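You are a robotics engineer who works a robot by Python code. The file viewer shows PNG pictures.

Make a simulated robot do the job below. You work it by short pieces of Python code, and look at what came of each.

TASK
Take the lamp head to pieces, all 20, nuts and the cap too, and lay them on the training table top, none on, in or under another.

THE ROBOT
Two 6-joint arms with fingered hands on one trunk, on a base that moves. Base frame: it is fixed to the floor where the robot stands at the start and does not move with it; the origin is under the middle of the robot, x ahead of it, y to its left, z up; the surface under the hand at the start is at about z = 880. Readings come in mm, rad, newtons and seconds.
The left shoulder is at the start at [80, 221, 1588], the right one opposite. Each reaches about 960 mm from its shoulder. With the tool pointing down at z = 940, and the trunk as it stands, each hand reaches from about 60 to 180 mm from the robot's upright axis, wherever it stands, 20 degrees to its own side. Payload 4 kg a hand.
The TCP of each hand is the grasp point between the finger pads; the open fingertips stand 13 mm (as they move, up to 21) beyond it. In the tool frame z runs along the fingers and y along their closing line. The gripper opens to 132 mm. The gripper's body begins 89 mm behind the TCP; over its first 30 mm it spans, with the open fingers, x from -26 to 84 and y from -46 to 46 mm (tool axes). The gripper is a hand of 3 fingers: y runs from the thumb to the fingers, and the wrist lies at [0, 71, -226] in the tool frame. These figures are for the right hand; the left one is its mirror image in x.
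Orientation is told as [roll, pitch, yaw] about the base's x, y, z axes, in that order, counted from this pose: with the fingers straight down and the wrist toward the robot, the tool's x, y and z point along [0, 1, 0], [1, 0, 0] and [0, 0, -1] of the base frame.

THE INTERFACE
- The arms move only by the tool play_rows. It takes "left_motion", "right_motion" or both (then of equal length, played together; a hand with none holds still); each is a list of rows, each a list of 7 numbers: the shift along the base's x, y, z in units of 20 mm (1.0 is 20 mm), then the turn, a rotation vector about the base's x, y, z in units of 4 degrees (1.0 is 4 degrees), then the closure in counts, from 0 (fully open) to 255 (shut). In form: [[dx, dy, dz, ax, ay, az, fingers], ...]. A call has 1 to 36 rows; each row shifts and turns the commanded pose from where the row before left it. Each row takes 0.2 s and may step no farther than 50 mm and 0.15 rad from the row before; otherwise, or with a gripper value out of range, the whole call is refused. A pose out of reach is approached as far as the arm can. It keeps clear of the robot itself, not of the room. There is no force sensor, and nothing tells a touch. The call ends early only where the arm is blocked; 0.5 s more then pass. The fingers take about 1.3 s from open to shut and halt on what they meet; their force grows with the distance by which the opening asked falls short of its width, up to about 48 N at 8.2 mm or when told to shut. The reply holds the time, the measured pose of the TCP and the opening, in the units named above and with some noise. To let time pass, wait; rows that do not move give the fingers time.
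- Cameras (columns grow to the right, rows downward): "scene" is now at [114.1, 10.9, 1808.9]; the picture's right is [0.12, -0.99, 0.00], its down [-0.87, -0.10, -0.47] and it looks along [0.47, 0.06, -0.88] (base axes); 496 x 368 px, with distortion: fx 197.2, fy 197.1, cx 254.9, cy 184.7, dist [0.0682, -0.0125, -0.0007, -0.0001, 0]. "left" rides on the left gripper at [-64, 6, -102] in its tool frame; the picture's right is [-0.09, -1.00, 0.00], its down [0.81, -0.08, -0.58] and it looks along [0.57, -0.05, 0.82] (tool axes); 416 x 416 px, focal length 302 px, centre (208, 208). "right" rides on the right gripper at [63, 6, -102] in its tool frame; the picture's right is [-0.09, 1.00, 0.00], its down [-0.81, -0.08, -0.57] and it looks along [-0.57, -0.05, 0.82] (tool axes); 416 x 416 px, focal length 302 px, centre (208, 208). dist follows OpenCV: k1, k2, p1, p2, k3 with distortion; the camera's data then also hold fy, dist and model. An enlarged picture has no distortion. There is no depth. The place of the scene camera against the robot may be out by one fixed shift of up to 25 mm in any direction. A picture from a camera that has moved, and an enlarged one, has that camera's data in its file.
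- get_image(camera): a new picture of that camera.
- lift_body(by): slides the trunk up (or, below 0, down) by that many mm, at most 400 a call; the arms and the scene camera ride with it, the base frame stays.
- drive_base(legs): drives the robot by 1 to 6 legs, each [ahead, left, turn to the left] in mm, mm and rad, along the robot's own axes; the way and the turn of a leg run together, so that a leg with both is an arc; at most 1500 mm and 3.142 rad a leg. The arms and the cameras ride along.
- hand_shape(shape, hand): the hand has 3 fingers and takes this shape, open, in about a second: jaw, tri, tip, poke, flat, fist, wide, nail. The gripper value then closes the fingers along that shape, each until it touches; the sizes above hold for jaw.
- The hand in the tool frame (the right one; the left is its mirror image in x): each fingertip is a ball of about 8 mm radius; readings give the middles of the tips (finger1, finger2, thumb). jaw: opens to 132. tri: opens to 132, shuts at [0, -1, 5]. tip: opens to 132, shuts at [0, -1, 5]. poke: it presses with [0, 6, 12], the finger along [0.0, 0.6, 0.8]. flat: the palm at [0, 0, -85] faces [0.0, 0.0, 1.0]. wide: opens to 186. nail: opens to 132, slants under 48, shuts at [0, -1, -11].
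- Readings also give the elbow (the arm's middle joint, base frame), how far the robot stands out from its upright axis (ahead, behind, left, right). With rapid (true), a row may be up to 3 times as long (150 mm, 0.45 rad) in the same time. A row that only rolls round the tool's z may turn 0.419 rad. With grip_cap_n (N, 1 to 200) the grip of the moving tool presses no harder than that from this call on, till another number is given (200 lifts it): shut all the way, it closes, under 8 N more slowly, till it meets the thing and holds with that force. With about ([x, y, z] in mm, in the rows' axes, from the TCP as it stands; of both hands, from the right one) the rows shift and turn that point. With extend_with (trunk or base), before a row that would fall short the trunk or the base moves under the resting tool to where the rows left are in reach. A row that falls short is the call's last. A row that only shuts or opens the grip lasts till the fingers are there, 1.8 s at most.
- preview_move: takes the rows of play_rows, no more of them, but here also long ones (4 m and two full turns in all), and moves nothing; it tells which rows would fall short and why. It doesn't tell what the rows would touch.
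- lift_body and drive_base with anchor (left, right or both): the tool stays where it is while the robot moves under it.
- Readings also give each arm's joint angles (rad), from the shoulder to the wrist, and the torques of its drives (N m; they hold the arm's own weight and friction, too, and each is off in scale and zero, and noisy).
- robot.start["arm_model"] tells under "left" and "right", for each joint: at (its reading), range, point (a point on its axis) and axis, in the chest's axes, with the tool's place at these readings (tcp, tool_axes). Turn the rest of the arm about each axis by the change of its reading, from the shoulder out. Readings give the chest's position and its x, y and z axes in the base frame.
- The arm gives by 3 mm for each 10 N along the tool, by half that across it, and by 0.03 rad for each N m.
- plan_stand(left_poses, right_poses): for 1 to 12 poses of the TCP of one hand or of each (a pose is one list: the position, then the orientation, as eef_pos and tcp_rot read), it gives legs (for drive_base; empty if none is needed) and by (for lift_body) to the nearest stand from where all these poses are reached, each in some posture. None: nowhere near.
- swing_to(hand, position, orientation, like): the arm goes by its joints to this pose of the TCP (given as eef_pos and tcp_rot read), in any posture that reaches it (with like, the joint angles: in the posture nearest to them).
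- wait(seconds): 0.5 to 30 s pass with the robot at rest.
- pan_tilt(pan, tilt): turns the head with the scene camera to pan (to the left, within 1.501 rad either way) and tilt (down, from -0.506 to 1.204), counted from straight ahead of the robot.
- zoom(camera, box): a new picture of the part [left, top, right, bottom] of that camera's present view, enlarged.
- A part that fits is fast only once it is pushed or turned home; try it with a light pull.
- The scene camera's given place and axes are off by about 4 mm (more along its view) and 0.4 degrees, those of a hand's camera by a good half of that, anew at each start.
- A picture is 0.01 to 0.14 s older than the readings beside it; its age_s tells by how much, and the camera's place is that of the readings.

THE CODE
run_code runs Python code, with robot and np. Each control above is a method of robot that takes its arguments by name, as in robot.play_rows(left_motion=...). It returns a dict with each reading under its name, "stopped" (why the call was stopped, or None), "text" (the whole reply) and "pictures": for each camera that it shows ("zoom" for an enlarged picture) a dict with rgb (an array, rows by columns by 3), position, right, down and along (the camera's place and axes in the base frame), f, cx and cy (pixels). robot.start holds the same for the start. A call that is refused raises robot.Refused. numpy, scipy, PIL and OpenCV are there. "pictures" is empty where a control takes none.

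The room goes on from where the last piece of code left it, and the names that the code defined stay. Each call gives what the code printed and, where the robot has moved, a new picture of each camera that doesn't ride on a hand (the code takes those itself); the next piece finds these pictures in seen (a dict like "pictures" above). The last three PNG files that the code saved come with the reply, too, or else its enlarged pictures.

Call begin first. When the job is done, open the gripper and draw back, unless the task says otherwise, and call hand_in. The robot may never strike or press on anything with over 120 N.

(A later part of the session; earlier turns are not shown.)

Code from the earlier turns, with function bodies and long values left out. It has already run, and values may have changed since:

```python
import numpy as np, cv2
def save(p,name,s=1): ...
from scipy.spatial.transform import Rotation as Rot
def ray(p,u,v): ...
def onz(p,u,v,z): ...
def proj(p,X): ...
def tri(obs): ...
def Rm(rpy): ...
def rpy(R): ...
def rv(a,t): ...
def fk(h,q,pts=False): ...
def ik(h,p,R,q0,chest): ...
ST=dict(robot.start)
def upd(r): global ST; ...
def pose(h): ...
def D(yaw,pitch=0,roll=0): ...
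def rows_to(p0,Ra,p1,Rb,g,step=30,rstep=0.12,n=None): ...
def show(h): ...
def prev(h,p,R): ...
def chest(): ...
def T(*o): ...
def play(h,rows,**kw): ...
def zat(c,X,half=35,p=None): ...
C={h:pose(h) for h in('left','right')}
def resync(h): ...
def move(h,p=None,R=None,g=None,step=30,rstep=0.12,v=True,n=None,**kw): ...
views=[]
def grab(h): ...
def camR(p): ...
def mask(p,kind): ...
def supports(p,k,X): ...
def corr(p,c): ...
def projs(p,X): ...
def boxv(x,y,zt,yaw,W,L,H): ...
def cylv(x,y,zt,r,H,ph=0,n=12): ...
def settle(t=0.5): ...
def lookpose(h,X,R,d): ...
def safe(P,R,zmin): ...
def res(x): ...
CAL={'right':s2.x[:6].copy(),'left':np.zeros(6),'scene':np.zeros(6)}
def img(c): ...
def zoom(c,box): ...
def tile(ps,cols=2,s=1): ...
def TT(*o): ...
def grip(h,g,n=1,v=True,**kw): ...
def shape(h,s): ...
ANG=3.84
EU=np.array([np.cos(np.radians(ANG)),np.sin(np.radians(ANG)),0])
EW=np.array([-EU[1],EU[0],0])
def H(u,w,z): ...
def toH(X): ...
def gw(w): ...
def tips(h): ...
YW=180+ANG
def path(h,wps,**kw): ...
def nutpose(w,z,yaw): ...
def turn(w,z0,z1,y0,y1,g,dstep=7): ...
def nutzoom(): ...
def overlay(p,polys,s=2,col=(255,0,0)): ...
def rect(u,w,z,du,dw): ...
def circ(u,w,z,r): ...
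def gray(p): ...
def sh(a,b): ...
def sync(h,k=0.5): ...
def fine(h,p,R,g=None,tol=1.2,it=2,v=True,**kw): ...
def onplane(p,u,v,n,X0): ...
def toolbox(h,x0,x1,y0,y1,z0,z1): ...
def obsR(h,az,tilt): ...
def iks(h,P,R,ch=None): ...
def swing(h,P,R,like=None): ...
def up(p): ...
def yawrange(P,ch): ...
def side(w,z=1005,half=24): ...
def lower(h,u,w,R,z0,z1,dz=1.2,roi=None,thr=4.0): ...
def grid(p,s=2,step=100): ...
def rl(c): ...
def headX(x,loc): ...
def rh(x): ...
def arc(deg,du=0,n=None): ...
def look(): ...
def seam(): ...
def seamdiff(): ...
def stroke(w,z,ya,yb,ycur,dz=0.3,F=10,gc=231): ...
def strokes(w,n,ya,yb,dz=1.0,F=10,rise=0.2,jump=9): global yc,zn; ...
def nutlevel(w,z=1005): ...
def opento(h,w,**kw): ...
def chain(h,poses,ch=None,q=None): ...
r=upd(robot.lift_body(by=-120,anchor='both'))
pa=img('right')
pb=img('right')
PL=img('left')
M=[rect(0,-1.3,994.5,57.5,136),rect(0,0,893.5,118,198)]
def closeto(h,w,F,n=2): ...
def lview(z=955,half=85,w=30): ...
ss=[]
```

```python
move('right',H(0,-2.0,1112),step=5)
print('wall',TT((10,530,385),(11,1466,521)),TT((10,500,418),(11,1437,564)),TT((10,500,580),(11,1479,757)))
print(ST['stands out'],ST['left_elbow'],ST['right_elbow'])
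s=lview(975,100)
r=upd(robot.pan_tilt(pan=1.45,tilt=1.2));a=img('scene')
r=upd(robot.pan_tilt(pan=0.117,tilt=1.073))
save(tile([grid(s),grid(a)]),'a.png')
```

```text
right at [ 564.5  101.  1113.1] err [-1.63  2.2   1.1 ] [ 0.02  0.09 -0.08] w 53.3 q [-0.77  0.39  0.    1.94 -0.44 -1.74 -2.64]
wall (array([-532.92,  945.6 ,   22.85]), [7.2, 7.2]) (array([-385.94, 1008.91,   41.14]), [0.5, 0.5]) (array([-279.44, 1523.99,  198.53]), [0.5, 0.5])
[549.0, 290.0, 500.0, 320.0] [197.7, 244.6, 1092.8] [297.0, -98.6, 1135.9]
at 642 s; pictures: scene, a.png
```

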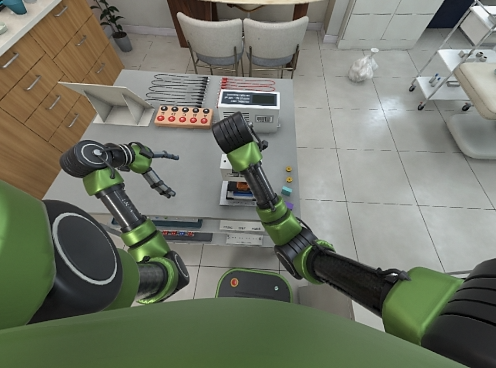

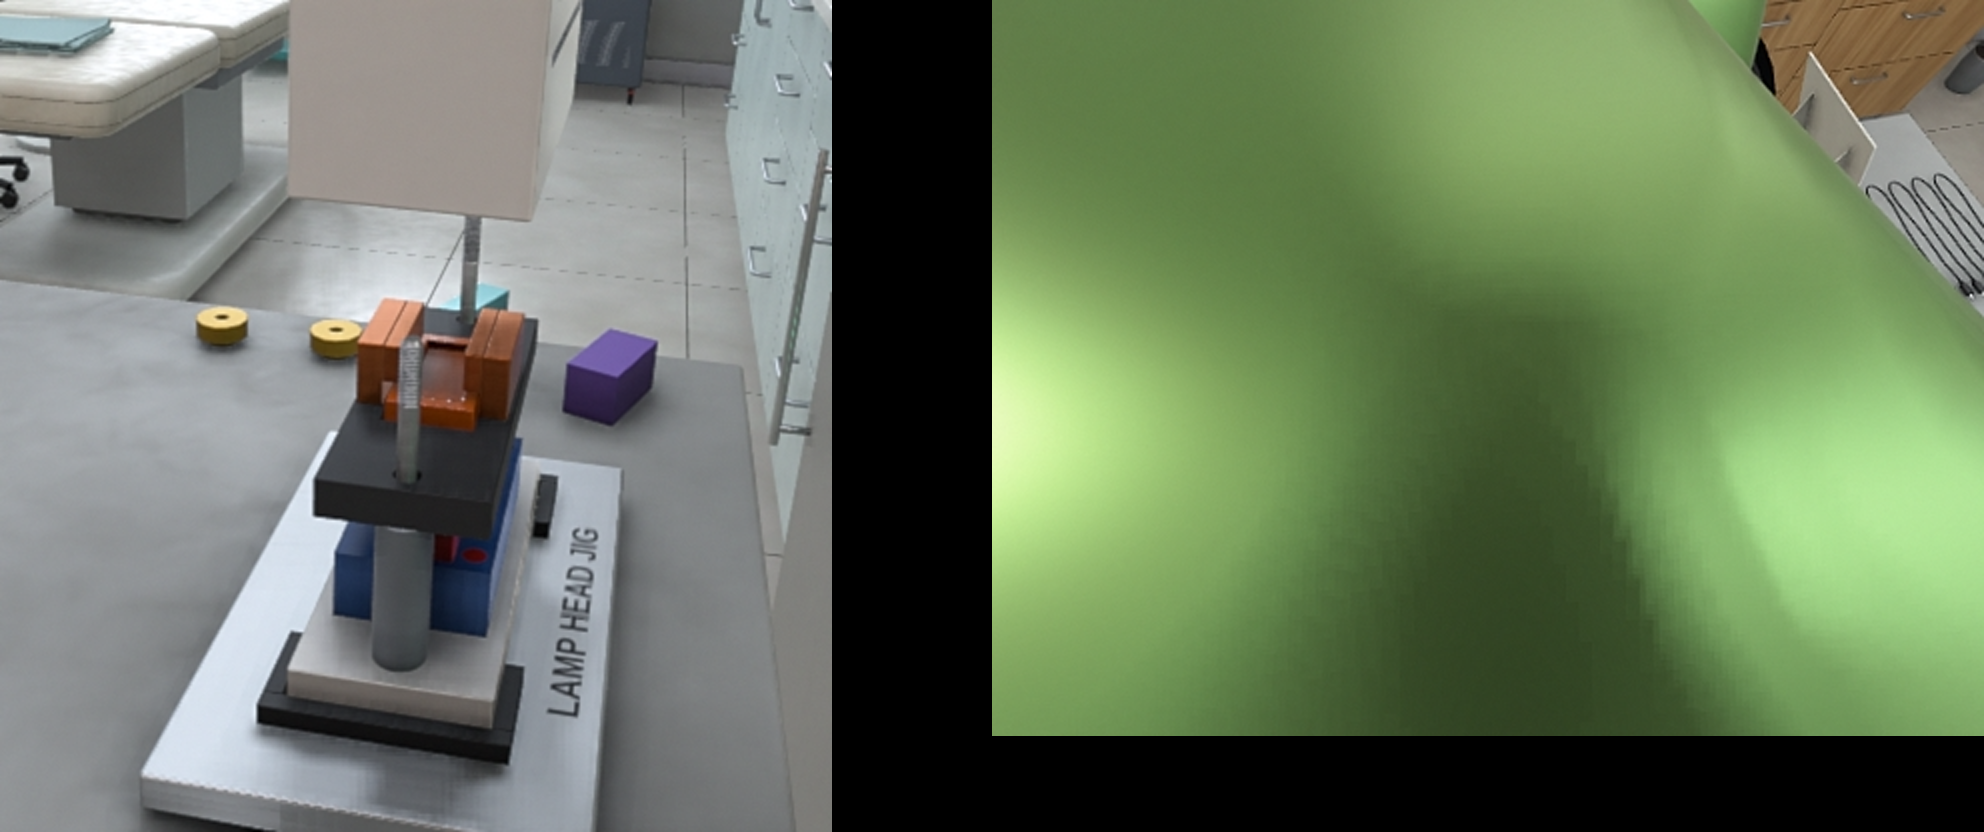

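```python
B0=np.array([91.5,-1.2])
def drive_to(s,du=0):
    x,y,th=ST['robot x, y, heading'];tgt=B0+s*EW[:2]+du*EU[:2];d=tgt-[x,y]
    ah=d[0]*np.cos(th)+d[1]*np.sin(th);le=-d[0]*np.sin(th)+d[1]*np.cos(th)
    turn_=-th if abs(th)>0.012 else 0.
    r=upd(robot.drive_base(legs=[[float(ah),float(le),float(turn_)]]))
    settle();x2,y2,th2=ST['robot x, y, heading']
    Q=Rot.from_rotvec([0,0,th2-th]).as_matrix()
    for h in('left','right'):
        P,R=C[h];C[h]=(np.array([x2,y2,0])+Q@(P-[x,y,0]),Q@R);sync(h,0.6)
    print('drive',r['stopped'],ST['robot x, y, heading'],'right at',toH(pose('right')[0]))
    return r
move('right',H(110,-2,1112),step=15,v=False)
drive_to(450)
move('right',H(150,560,1060),D(YW),step=20)
pa=img('right');pl=img('left');save(tile([grid(pa),grid(up(pl))]),'a.png',0.8)
chain('right',[(H(150,560,951),D(YW))])
```

```text
drive None [58.7, 444.5, -0.003] right at [ 109.6   442.85 1111.4 ]
right at [ 680.5  669.2 1061.4] err [ 2.34 -0.39  1.4 ] [-0.24  0.21 -0.2 ] w 53.3 q [-0.76  0.83  0.    0.99 -0.44 -1.28 -2.44]
[150. 560. 951.] 184 [-0.75  0.85  0.    0.62 -0.52 -0.96 -2.26] OK
at 650 s; pictures: scene, a.png
```

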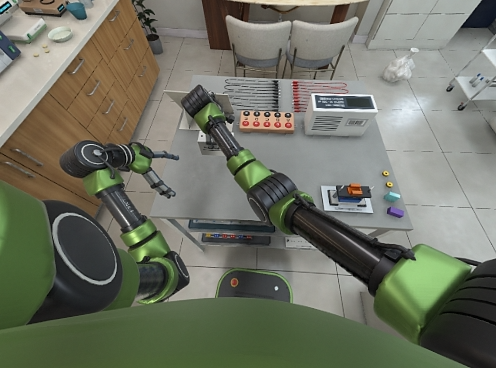

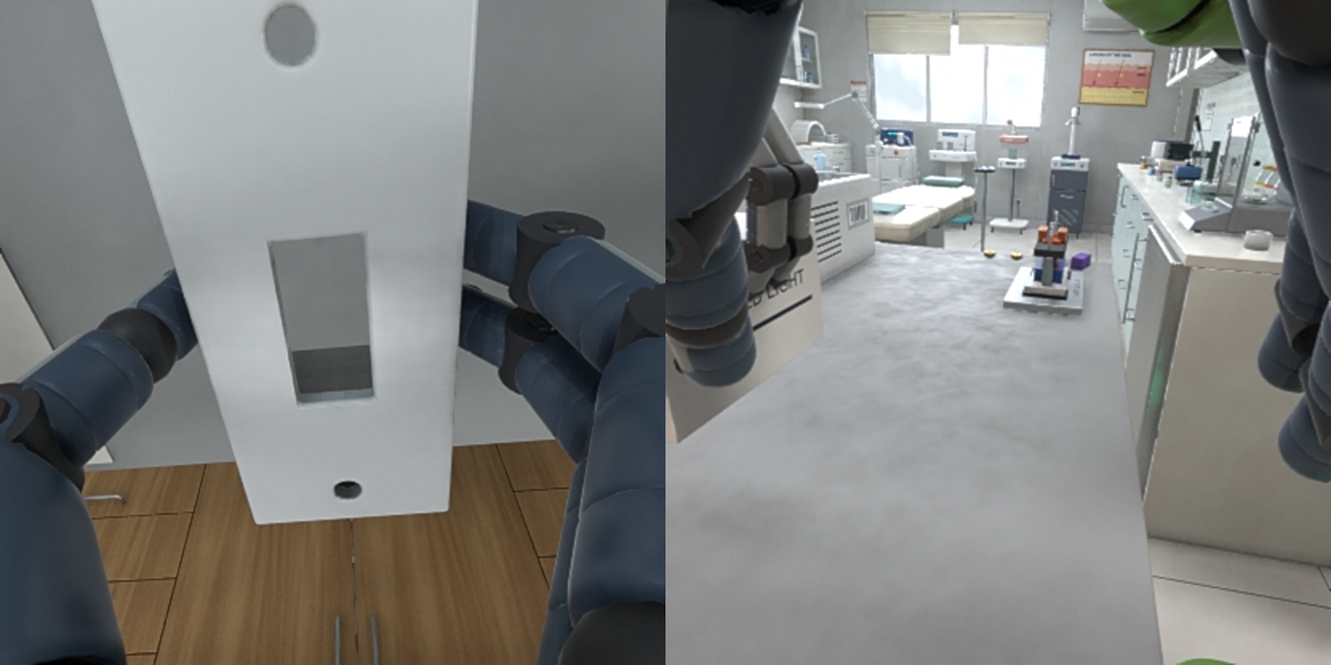

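```python
lower('right',150,560,D(YW),959,948,roi=(140,120,260,300))
pa=img('right');pl=up(zat('left',H(150,560,920),70))
save(tile([grid(pa),grid(pl)]),'a.png',0.8)
```

```text
['z957.8 e0.2 dt-0.3 d1.5', 'z956.6 e1.3 dt-0.3 d1.5', 'z955.4 e1.9 dt-0.6 d2.8', 'z954.2 e1.2 dt0.4 d2.5', 'z953.0 e2.0 dt-0.6 d2.5', 'z951.8 e0.5 dt-0.0 d4.6', 'z950.6 e1.2 dt0.4 d6.2', 'z949.4 e-0.5 dt0.0 d4.1', 'z948.2 e0.3 dt0.0 d5.0']
at 660 s; pictures: scene, a.png
```

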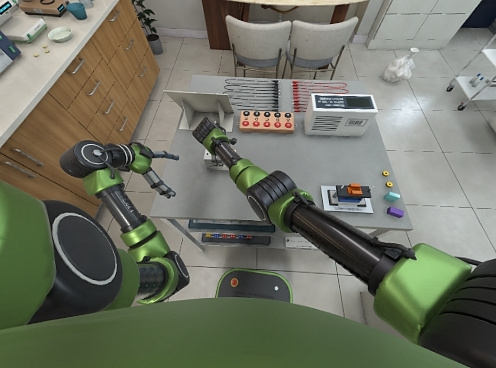

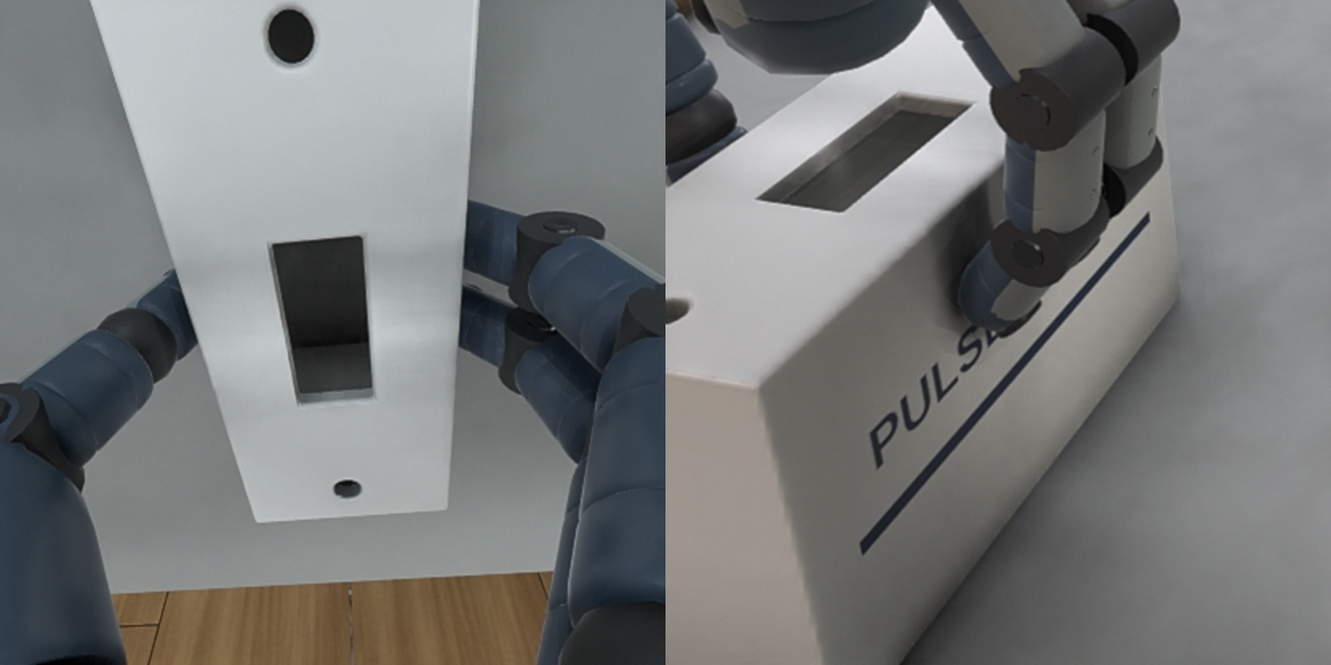

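```python
for z in (947,946,945):
    move('right',H(150,560,z),v=False);print(z,pose('right')[0][2],ST['right_joint torques'])
    if pose('right')[0][2]-z>2: break
pa=img('right')
opento('right',78);sync('right');pb=img('right')
move('right',H(150,560,1000),step=10,v=False);move('right',H(100,520,1090),v=False)
pc=up(zat('left',H(150,560,920),90))
save(tile([pa,pb,pc],3),'a.png',1.2)
```

```text
947 948.2 [0.06, 19.2, 2.48, 6.52, -0.2, 0.39, 1.03]
946 948.1 [1.51, 18.22, 2.4, 6.74, 0.0, 0.11, 0.9]
open 76.6
at 665 s; pictures: scene, a.png
```

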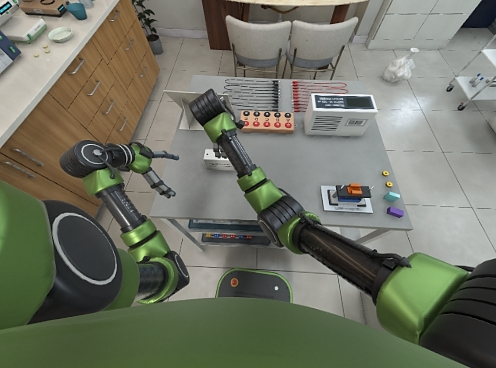

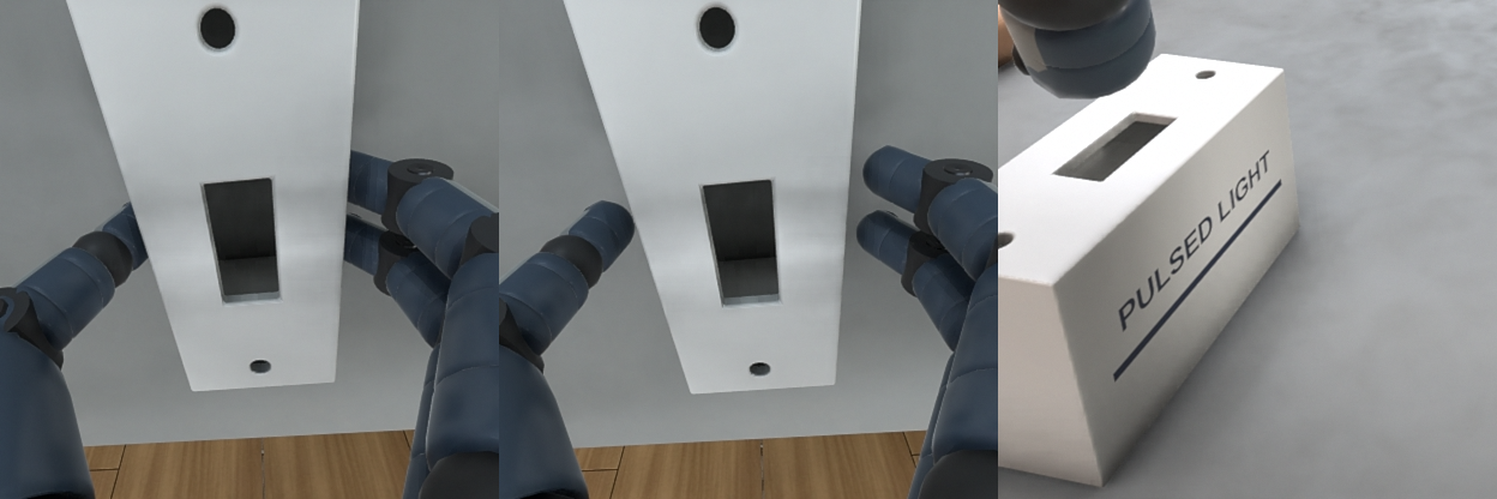

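```python
move('right',H(0,400,1090),D(YW),g=gw(110),v=False,grip_cap_n=20)
drive_to(0)
V2=[]
def view(h,X,R,d,half=None,zmin=1020):
    P=lookpose(h,X,R,d);q,e=ik(h,P,R,ST[h+'_joint angles'],chest())
    if e>0.002 or not safe(P,R,zmin): print('skip',toH(P),e);return None
    move(h,P,R,v=False);settle();p=img(h)
    z=zat(h,X,half or 302*80/d,p);return p,z
X=H(0,0,960)
for R,d in [(D(YW,0,0),240),(obsR('right',ANG+90,-25),290),(D(150,25,0),260),(D(YW,-35,0),280)]:
    v=view('right',X,R,d)
    if v: V2.append(v)
save(tile([grid(v[1]) for v in V2]),'a.png')
```

```text
drive None [92.8, -10.6, 0.005] right at [   4.    -50.88 1090.4 ]
skip [ -91.75  -41.06 1057.82] 1.0383543996258555e-08
skip [  66.64  -96.6  1069.11] 8.632855430050251e-15
at 674 s; pictures: scene, a.png
```

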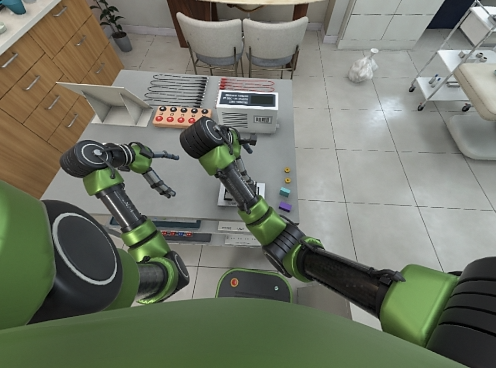

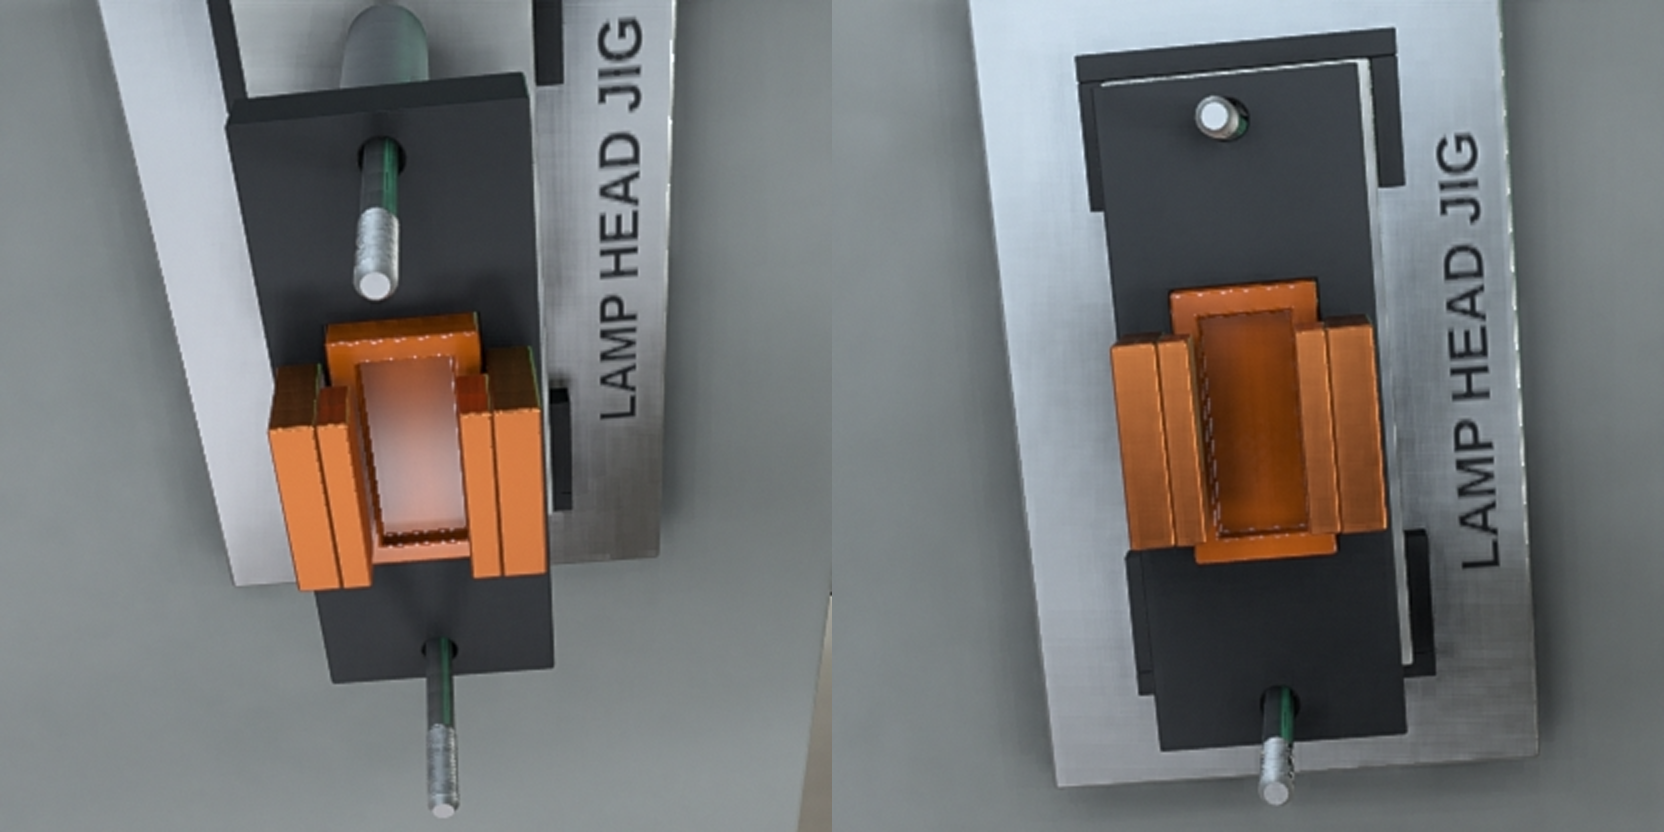

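```python
move('right',H(-100,-120,1100),D(150),v=False)
R=obsR('right',50,30);print(toH(lookpose('right',H(0,0,955),R,300)),iks('right',lookpose('right',H(0,0,955),R,300),R))
for az in (20,35):
  for tl in (20,30,40):
    R=obsR('right',az,tl);P=lookpose('right',H(0,0,955),R,280);print(az,tl,toH(P),ik('right',P,R,ST['right_joint angles'],chest()))
PL=img('left')
save(tile([grid(up(zat('left',H(0,0,978),32,PL))),grid(up(zat('left',H(0,30,935),40,PL)))]),'a.png')
s=zat('scene',H(0,0,950),24,img('scene'));save(s,'b.png',2)
```

```text
!! ['right hand out of reach, approached as far as the arm can: row 7 (row 7: joint 5 at its end (1 is at the shoulder); short by 18.0 mm and 0.105 rad)']
STOPPED None
*** off target [15.24 14.23 -1.  ] [-3.37  0.47  4.72] None
[-121.15 -113.16 1025.71] [array([-0.83, -0.35,  0.  ,  2.38, -0.68, -1.5 , -1.56]), array([-0.83, -0.35,  0.  ,  2.38,  2.47,  1.5 ,  1.58])]
20 20 [-131.33  -29.73 1041.87] (array([-1.07, -0.04,  0.  ,  2.14, -0.87, -2.01, -1.22]), np.float64(0.1927541616911298))
20 30 [-143.86  -33.36 1017.2 ] (array([-1.18, -0.11,  0.  ,  2.12, -0.94, -2.01, -1.01]), np.float64(0.08023119145700125))
20 40 [-152.08  -35.74  990.65] (array([-1.3 , -0.16,  0.  ,  2.05, -1.01, -1.99, -0.76]), np.float64(4.551885420727061e-12))
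35 20 [-119.16  -62.71 1041.87] (array([-1.  , -0.04,  0.  ,  2.21, -0.86, -1.99, -1.5 ]), np.float64(7.140764634752173e-13))
35 30 [-130.32  -69.45 1017.2 ] (array([-1.06, -0.21,  0.  ,  2.24, -0.87, -1.81, -1.25]), np.float64(7.950569320138707e-15))
35 40 [-137.65  -73.88  990.65] (array([-1.14, -0.35,  0.  ,  2.21, -0.93, -1.64, -0.96]), np.float64(2.776962168348434e-10))
at 676 s; pictures: scene, a.png, b.png
```

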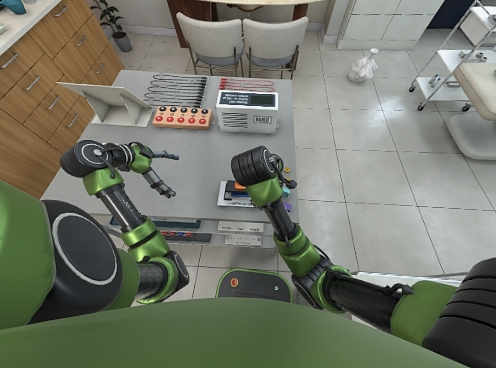

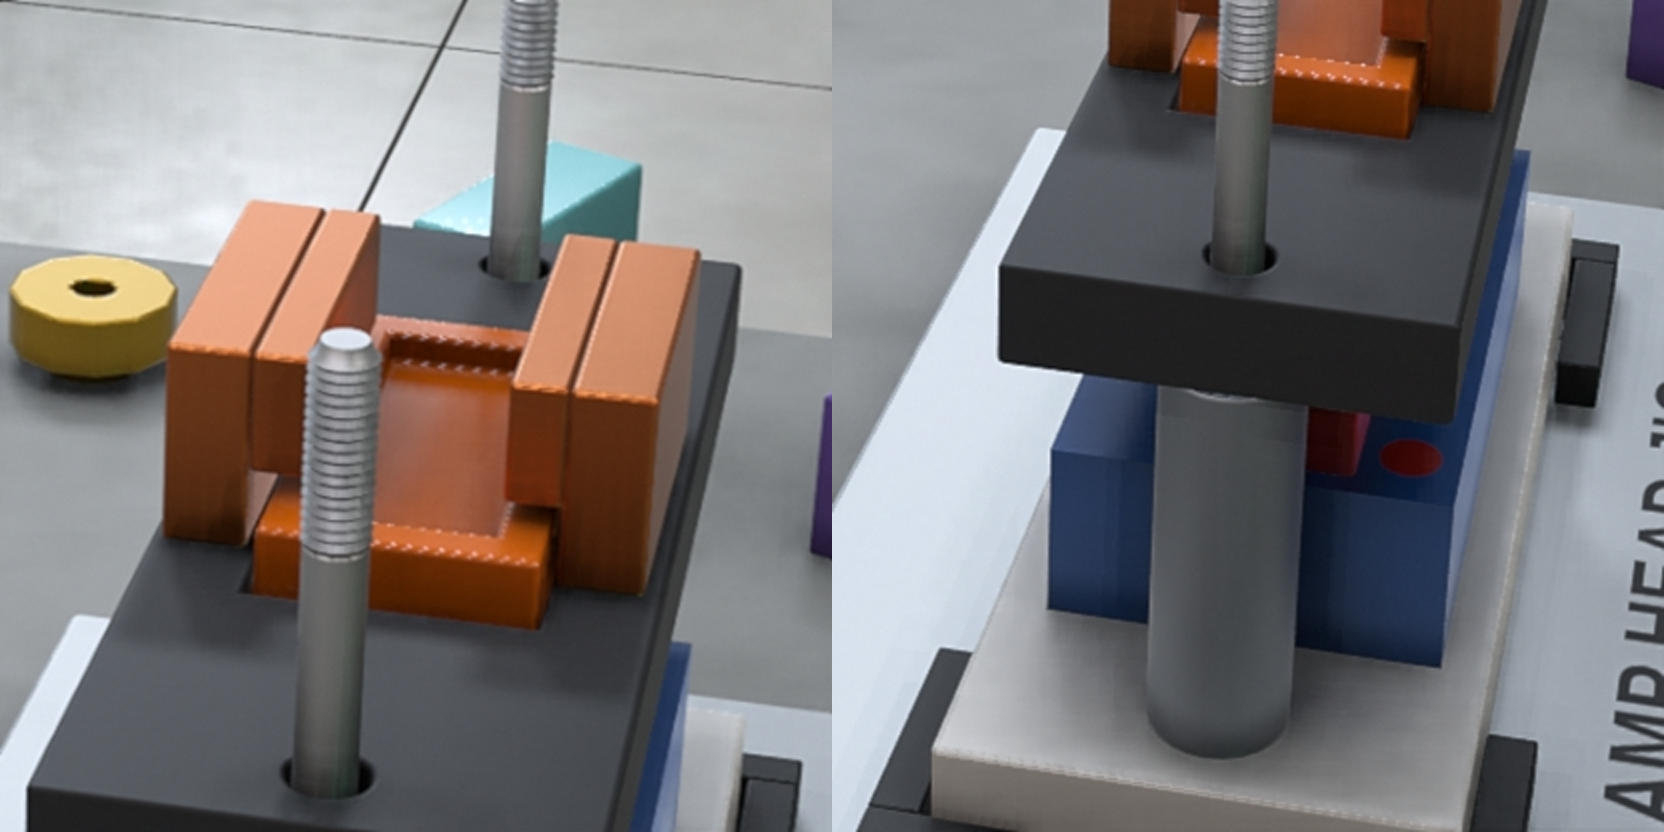

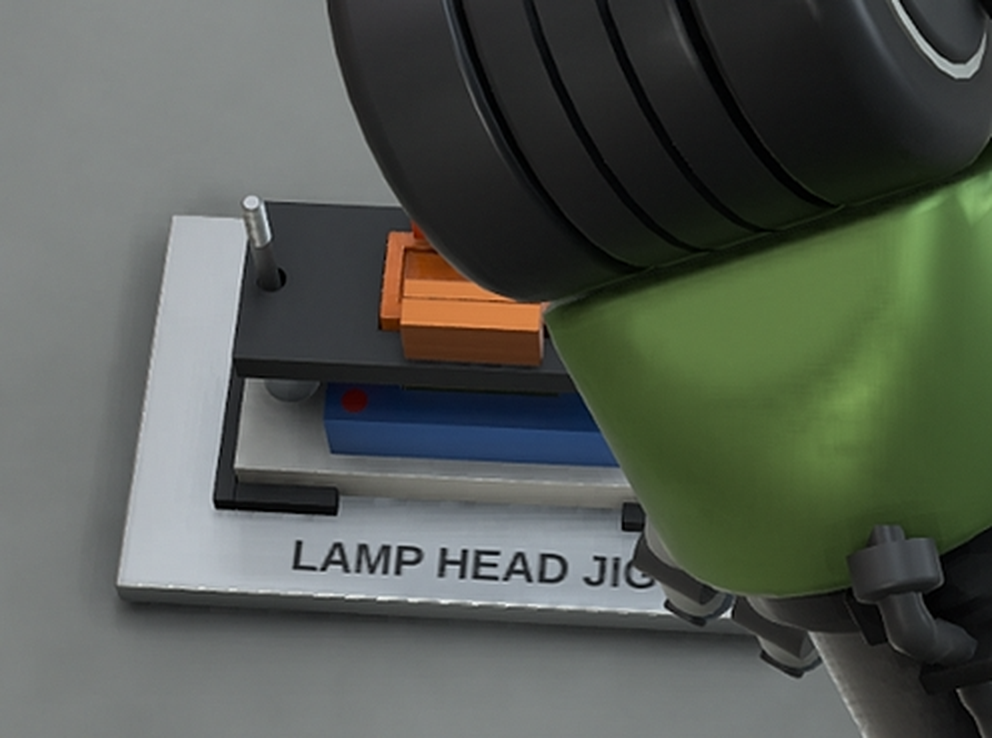

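```python
R=obsR('right',35,38);P=lookpose('right',H(0,0,955),R,290)
move('right',H(-135,-100,1060),obsR('right',50,25),v=False)
move('right',P,R);settle();pf=img('right')
f1=up(zat('right',H(0,0,950),80,pf));f2=up(zat('right',H(0,0,975),35,pf));f3=up(zat('right',H(0,-25,935),40,pf));f4=up(zat('right',H(0,25,935),40,pf))
save(tile([grid(f) for f in(f1,f2,f3,f4)]),'a.png')
```

```text
right at [ 422.3   12.  1001.7] err [-4.3  -1.57  2.67] [-0.03  0.14  0.19] w 109.3 q [-1.17 -0.36  0.    2.27 -0.93 -1.71 -1.  ]
at 680 s; pictures: scene, a.png
```

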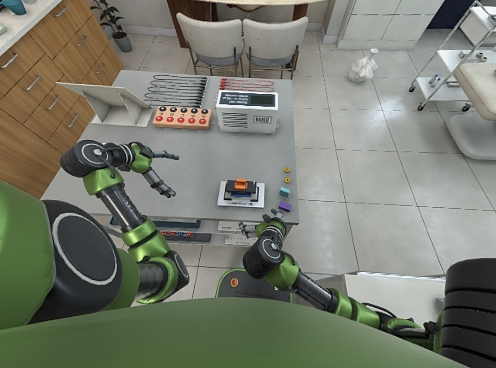

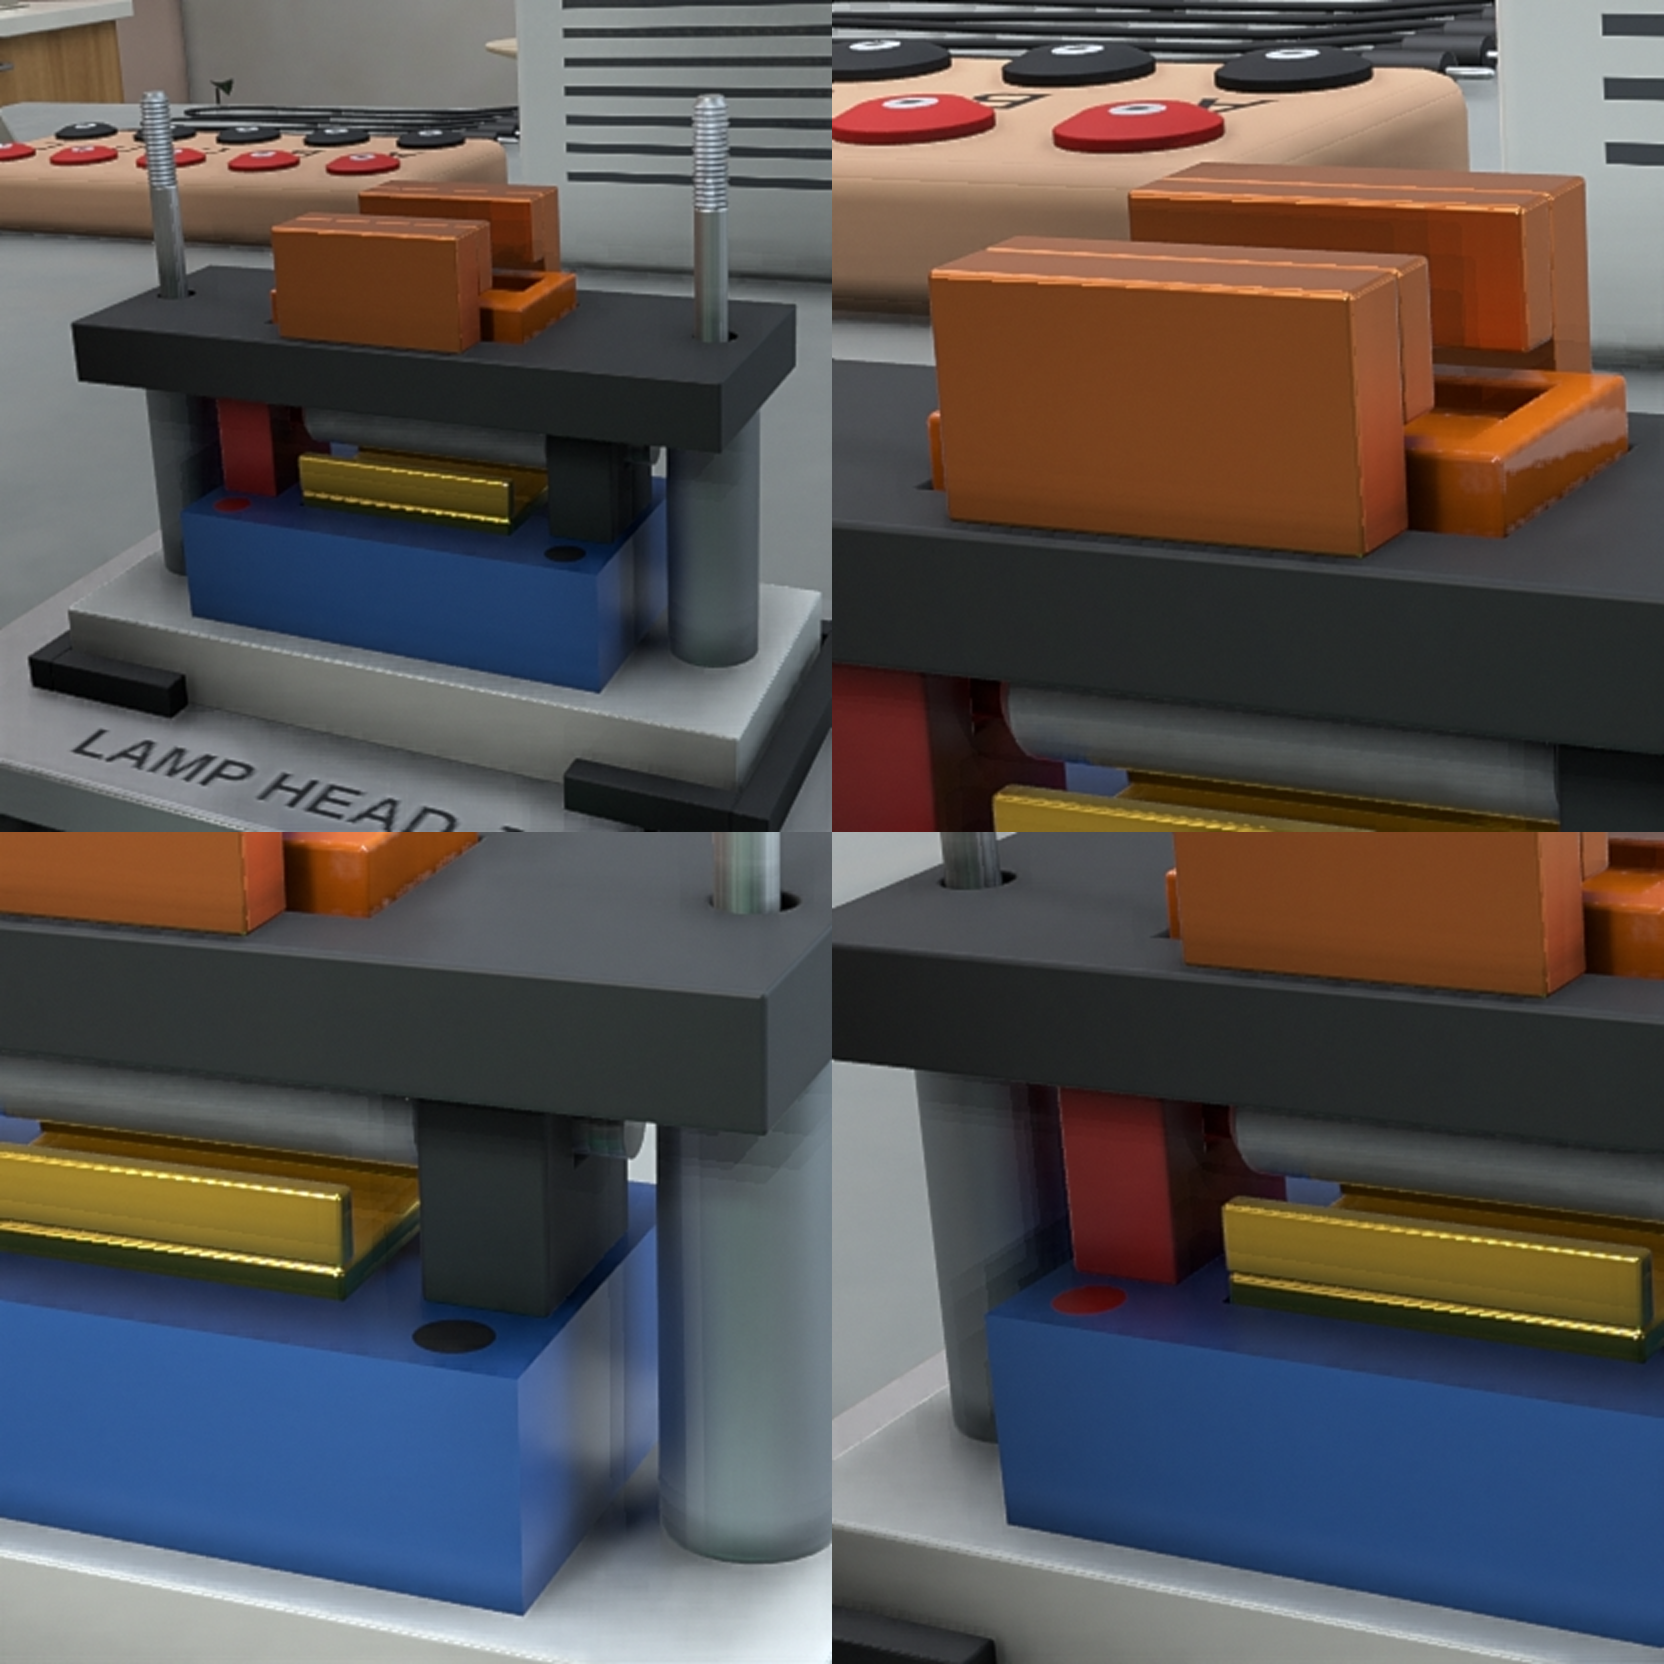

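```python
def T2(name,*o):
    X,e=tri([(p,(u%832)/2,(v%832)/2) for p,u,v in o]);print(name,toH(X),e);return toH(X)
A_,B_=V2[0][1],V2[1][1]
T2('near out -w',(A_,541,408),(B_,1372,323),(f2,1355,297))
T2('near in -w',(A_,461,414),(B_,1297,329),(f2,1427,258))
T2('near out +w',(A_,547,573),(B_,1387,528),(f2,930,272))
T2('far in -w',(A_,345,424),(B_,1187,341),(f2,1522,210))
T2('far out -w',(A_,268,429),(B_,1111,346),(f2,1586,178))
T2('far in +w',(A_,372,587),(B_,1205,546),(f2,1129,194))
T2('near bot -w',(A_,528,346),(f2,1362,555))
T2('filter near -w',(A_,480,330),(B_,1317,283),(f2,1503,460))
T2('filter far -w',(A_,326,342),(B_,1170,294),(f2,1623,378))
T2('filter far +w',(A_,374,562),(B_,1197,563))
T2('plate near -w',(A_,529,97),(B_,1357,63),(f1,720,383))
T2('plate far -w',(A_,226,122),(B_,1097,87),(f1,796,306))
T2('plate near +w',(A_,554,667),(B_,1406,733),(f1,72,323))
T2('stud R',(A_,375,285),(B_,1214,116),(f1,710,98))
T2('stud L',(A_,443,810),(B_,1276,793),(f1,153,94))
T2('jig near L',(A_,658,557),(B_,1537,755))
print(toH(onplane(f2,(1527-832)/2,352/2,EW,H(0,-20,0))),toH(onplane(f1,721/2,452/2,EW,H(0,-62,0))))
```

```text
near out -w [-22.54 -20.16 990.33] [0.6, 1.7, 1.3]
near in -w [ -9.73 -20.09 990.35] [0.8, 1.7, 1.1]
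near out +w [-22.57  15.57 990.55] [0.7, 1.8, 1.2]
far in -w [  9.18 -19.6  990.08] [0.8, 1.8, 1.1]
far out -w [ 22.03 -19.78 990.12] [0.7, 1.6, 1.1]
far in +w [  9.08  16.26 990.23] [0.5, 1.8, 1.4]
near bot -w [-21.39 -20.37 970.87] [0.1, 0.1]
filter near -w [-13.78 -27.01 976.3 ] [0.7, 2.1, 1.5]
filter far -w [ 12.32 -26.71 975.98] [0.8, 1.5, 0.8]
filter far +w [ 10.89  25.38 972.48] [0.4, 0.4]
plate near -w [-23.93 -64.41 970.14] [0.7, 1.7, 1.2]
plate far -w [ 22.95 -64.35 969.85] [1.1, 1.9, 1.0]
plate near +w [-24.5   60.94 970.49] [0.8, 1.8, 1.0]
stud R [   0.08  -55.71 1010.09] [0.7, 1.5, 1.1]
stud L [  -0.52   54.43 1010.31] [0.8, 1.7, 1.0]
jig near L [-60.36 100.99 892.22] [0.7, 0.7]
[ 10.87 -20.   978.35] [-11.57 -62.   954.39]
at 680 s; pictures: none, as the robot has not moved
```

```python
move('right',H(-110,-80,1070),obsR('right',60,15),v=False)
fine('right',H(0,0,1070),D(YW),g=gw(40))
def toolgrid(p,h,x,s=2):
    P,R=pose(h);L=[]
    for y in range(-70,71,10): L.append(P+np.array([[x,y,-60],[x,y,20]])@R.T)
    for z in range(-60,21,10): L.append(P+np.array([[x,-70,z],[x,70,z]])@R.T)
    im=overlay(p,L,s,(255,255,0))
    q=dict(p);q['rgb']=im;q['f']=p['f']*s;q['cx']=p['cx']*s;q['cy']=p['cy']*s
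    return overlay(q,[P+R@np.array([x,0,0])]+list(tips(h)),1)
ims=[]
for w in (40,18):
    opento('right',w);PL=img('left');ims.append(toolgrid(up(zat('left',H(0,0,1090),70,PL)),'right',-6))
save(tile(ims),'a.png')
```

```text
right fine H [   0.4    -0.03 1070.9 ] err [0.4 0.  0.9] [-0.29 -0.02 -0.08] q [-0.79  0.33  0.    1.88 -0.45 -1.64 -2.58]
open 38.9
open 16.7
at 687 s; pictures: scene, a.png
```

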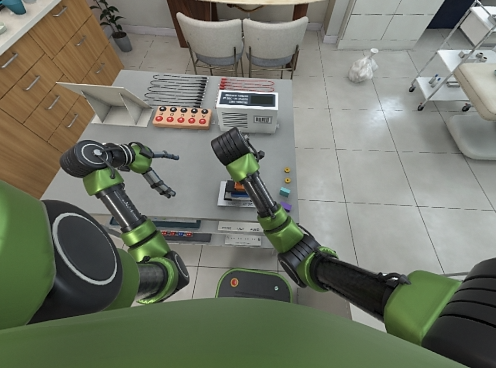

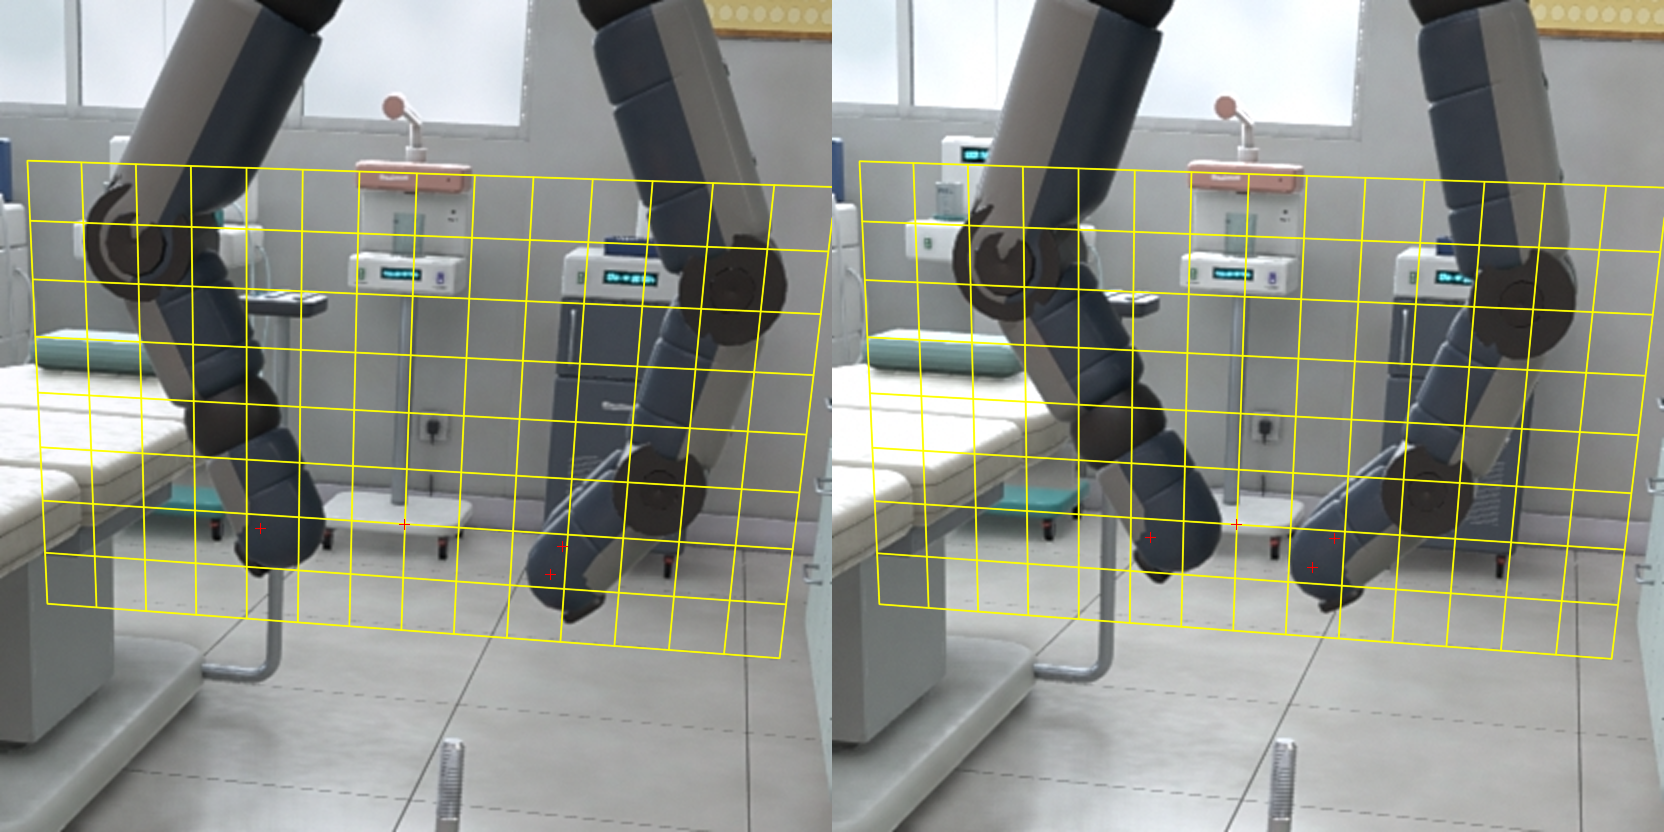

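```python
MP=np.mean([v['pose'][1].T@(corr(v['p'],CAL['right'])['position']-v['pose'][0]) for v in views[10:]],0)
MR=Rot.from_matrix([v['pose'][1].T@camR(corr(v['p'],CAL['right'])) for v in views[10:]]).mean().as_matrix()
print(MP)
def rel(p):
    P,R=pose('right');q=dict(p);q['position']=P+R@MP;q['right'],q['down'],q['along']=(R@MR).T;return q
def hz(box=(128,100,288,260)): return rel(zoom('right',box))
def tipcirc(h='right'):
    P,R=pose(h);cam=P+R@MP;out=[]
    for t in tips(h):
        d=t-cam;d/=np.linalg.norm(d);a=np.cross(d,[1,0,0]);a/=np.linalg.norm(a);b=np.cross(d,a)
        out.append(np.array([t+8*(a*np.cos(x)+b*np.sin(x)) for x in np.linspace(0,6.283,24,endpoint=False)]))
    return out
def tilt(deg,R=None,ax=None): return Rot.from_rotvec((EW if ax is None else ax)*np.radians(deg)).as_matrix()@(D(YW) if R is None else R)
RB=tilt(-7)
print(RB[:,2])
fine('right',H(-18,-2,1020),RB,step=10)
fine('right',H(-18,-2,1003),RB,step=5)
print([toH(t) for t in tips('right')])
MB=[rect(-15.85,-2,990.2,12.9,36),rect(15.7,-2,990.2,12.9,36)]
PL=img('left')
save(tile([overlay(hz(),MB+tipcirc()),grid(up(zat('left',H(-5,0,990),36,PL)))]),'a.png')
```

```text
[  61.81    5.5  -103.53]
[ 0.12  0.01 -0.99]
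right fine H [ -18.19   -2.19 1019.1 ] err [-0.17 -0.2  -0.9 ] [-0.18  0.17 -0.16] q [-0.86  0.18  0.    1.89 -0.56 -1.45 -2.46]
right fine H [ -18.49   -2.27 1001.3 ] err [-0.47 -0.3  -1.7 ] [ 0.01 -0.16  0.32] q [-0.86  0.16  0.    1.87 -0.56 -1.4  -2.44]
[array([-34.  , -14.55, 994.51]), array([-34.67,  10.04, 994.74]), array([  0.46,  -2.46, 999.65])]
at 696 s; pictures: scene, a.png
```

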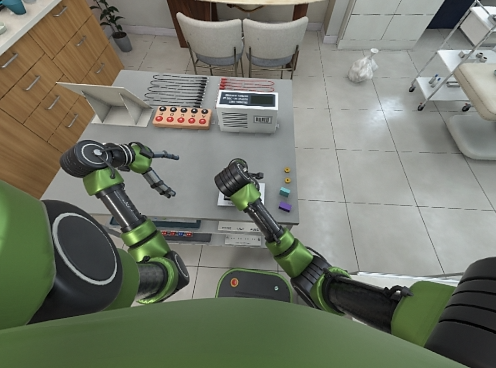

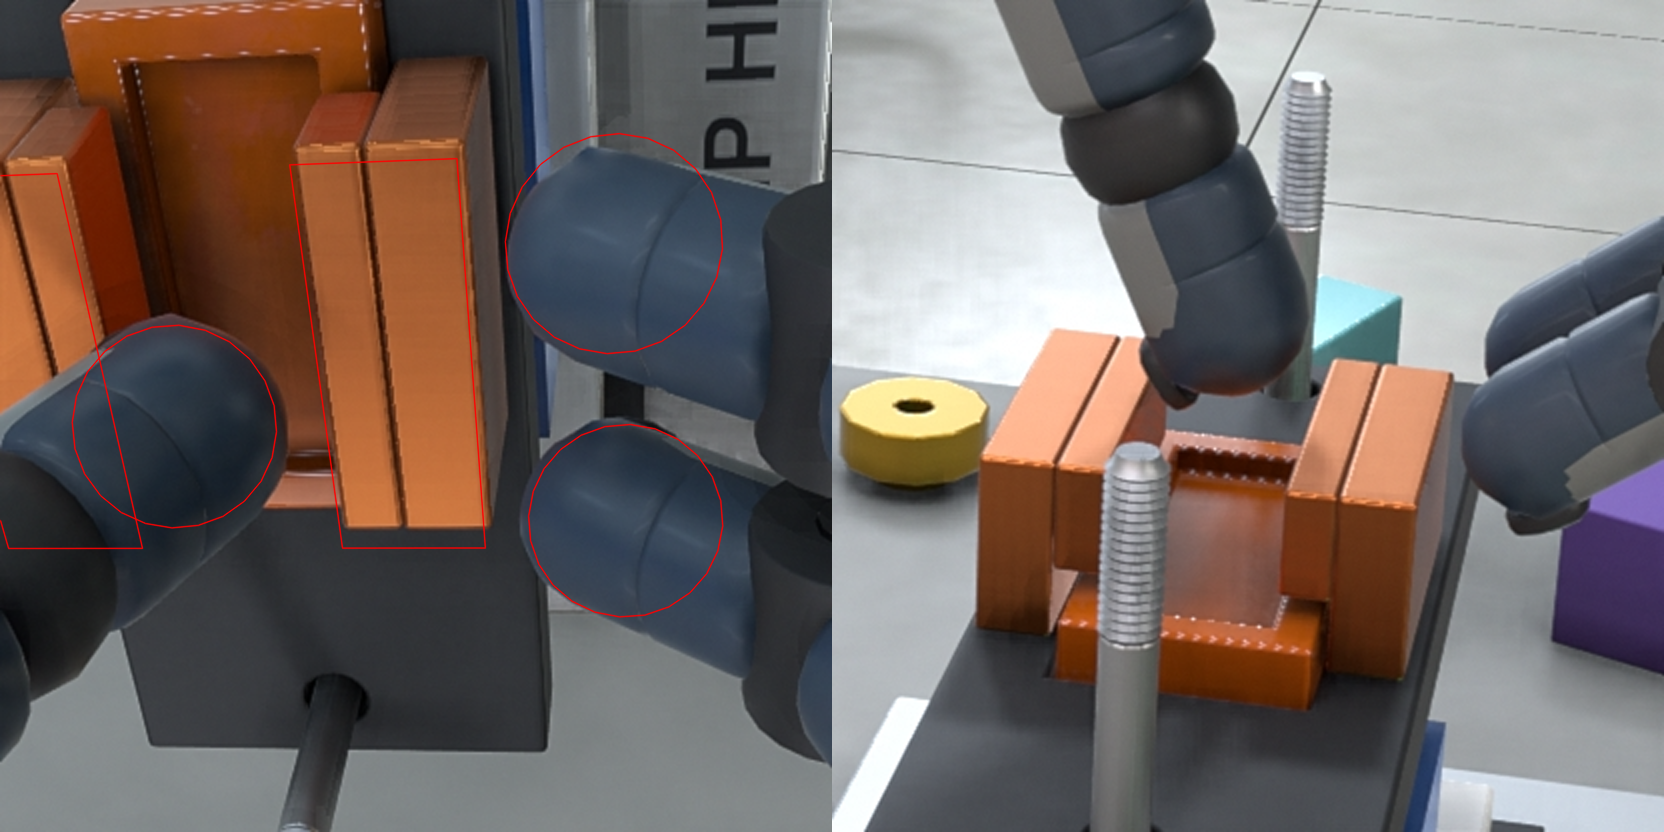

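```python
move('right',H(-19,-2.8,994),RB,step=3,v=False);sync('right',0.25)
a=hz();b=up(zat('left',H(-5,0,985),36,PL));print(toH(pose('right')[0]))
move('right',H(-19,-2.8,987.3),RB,step=2,v=False);settle();print([toH(t) for t in tips('right')],ST['right_joint torques'])
save(tile([overlay(hz(),MB),grid(up(zat('left',H(-5,0,985),36,PL)))]),'a.png')
```

```text
[-20.22  -2.65 995.1 ]
[array([-33.11, -14.47, 979.68]), array([-33.56,  10.13, 979.97]), array([  0.97,  -2.89, 985.49])] [0.72, 9.57, 2.32, 6.37, -0.13, 0.51, 0.99]
at 698 s; pictures: scene, a.png
```

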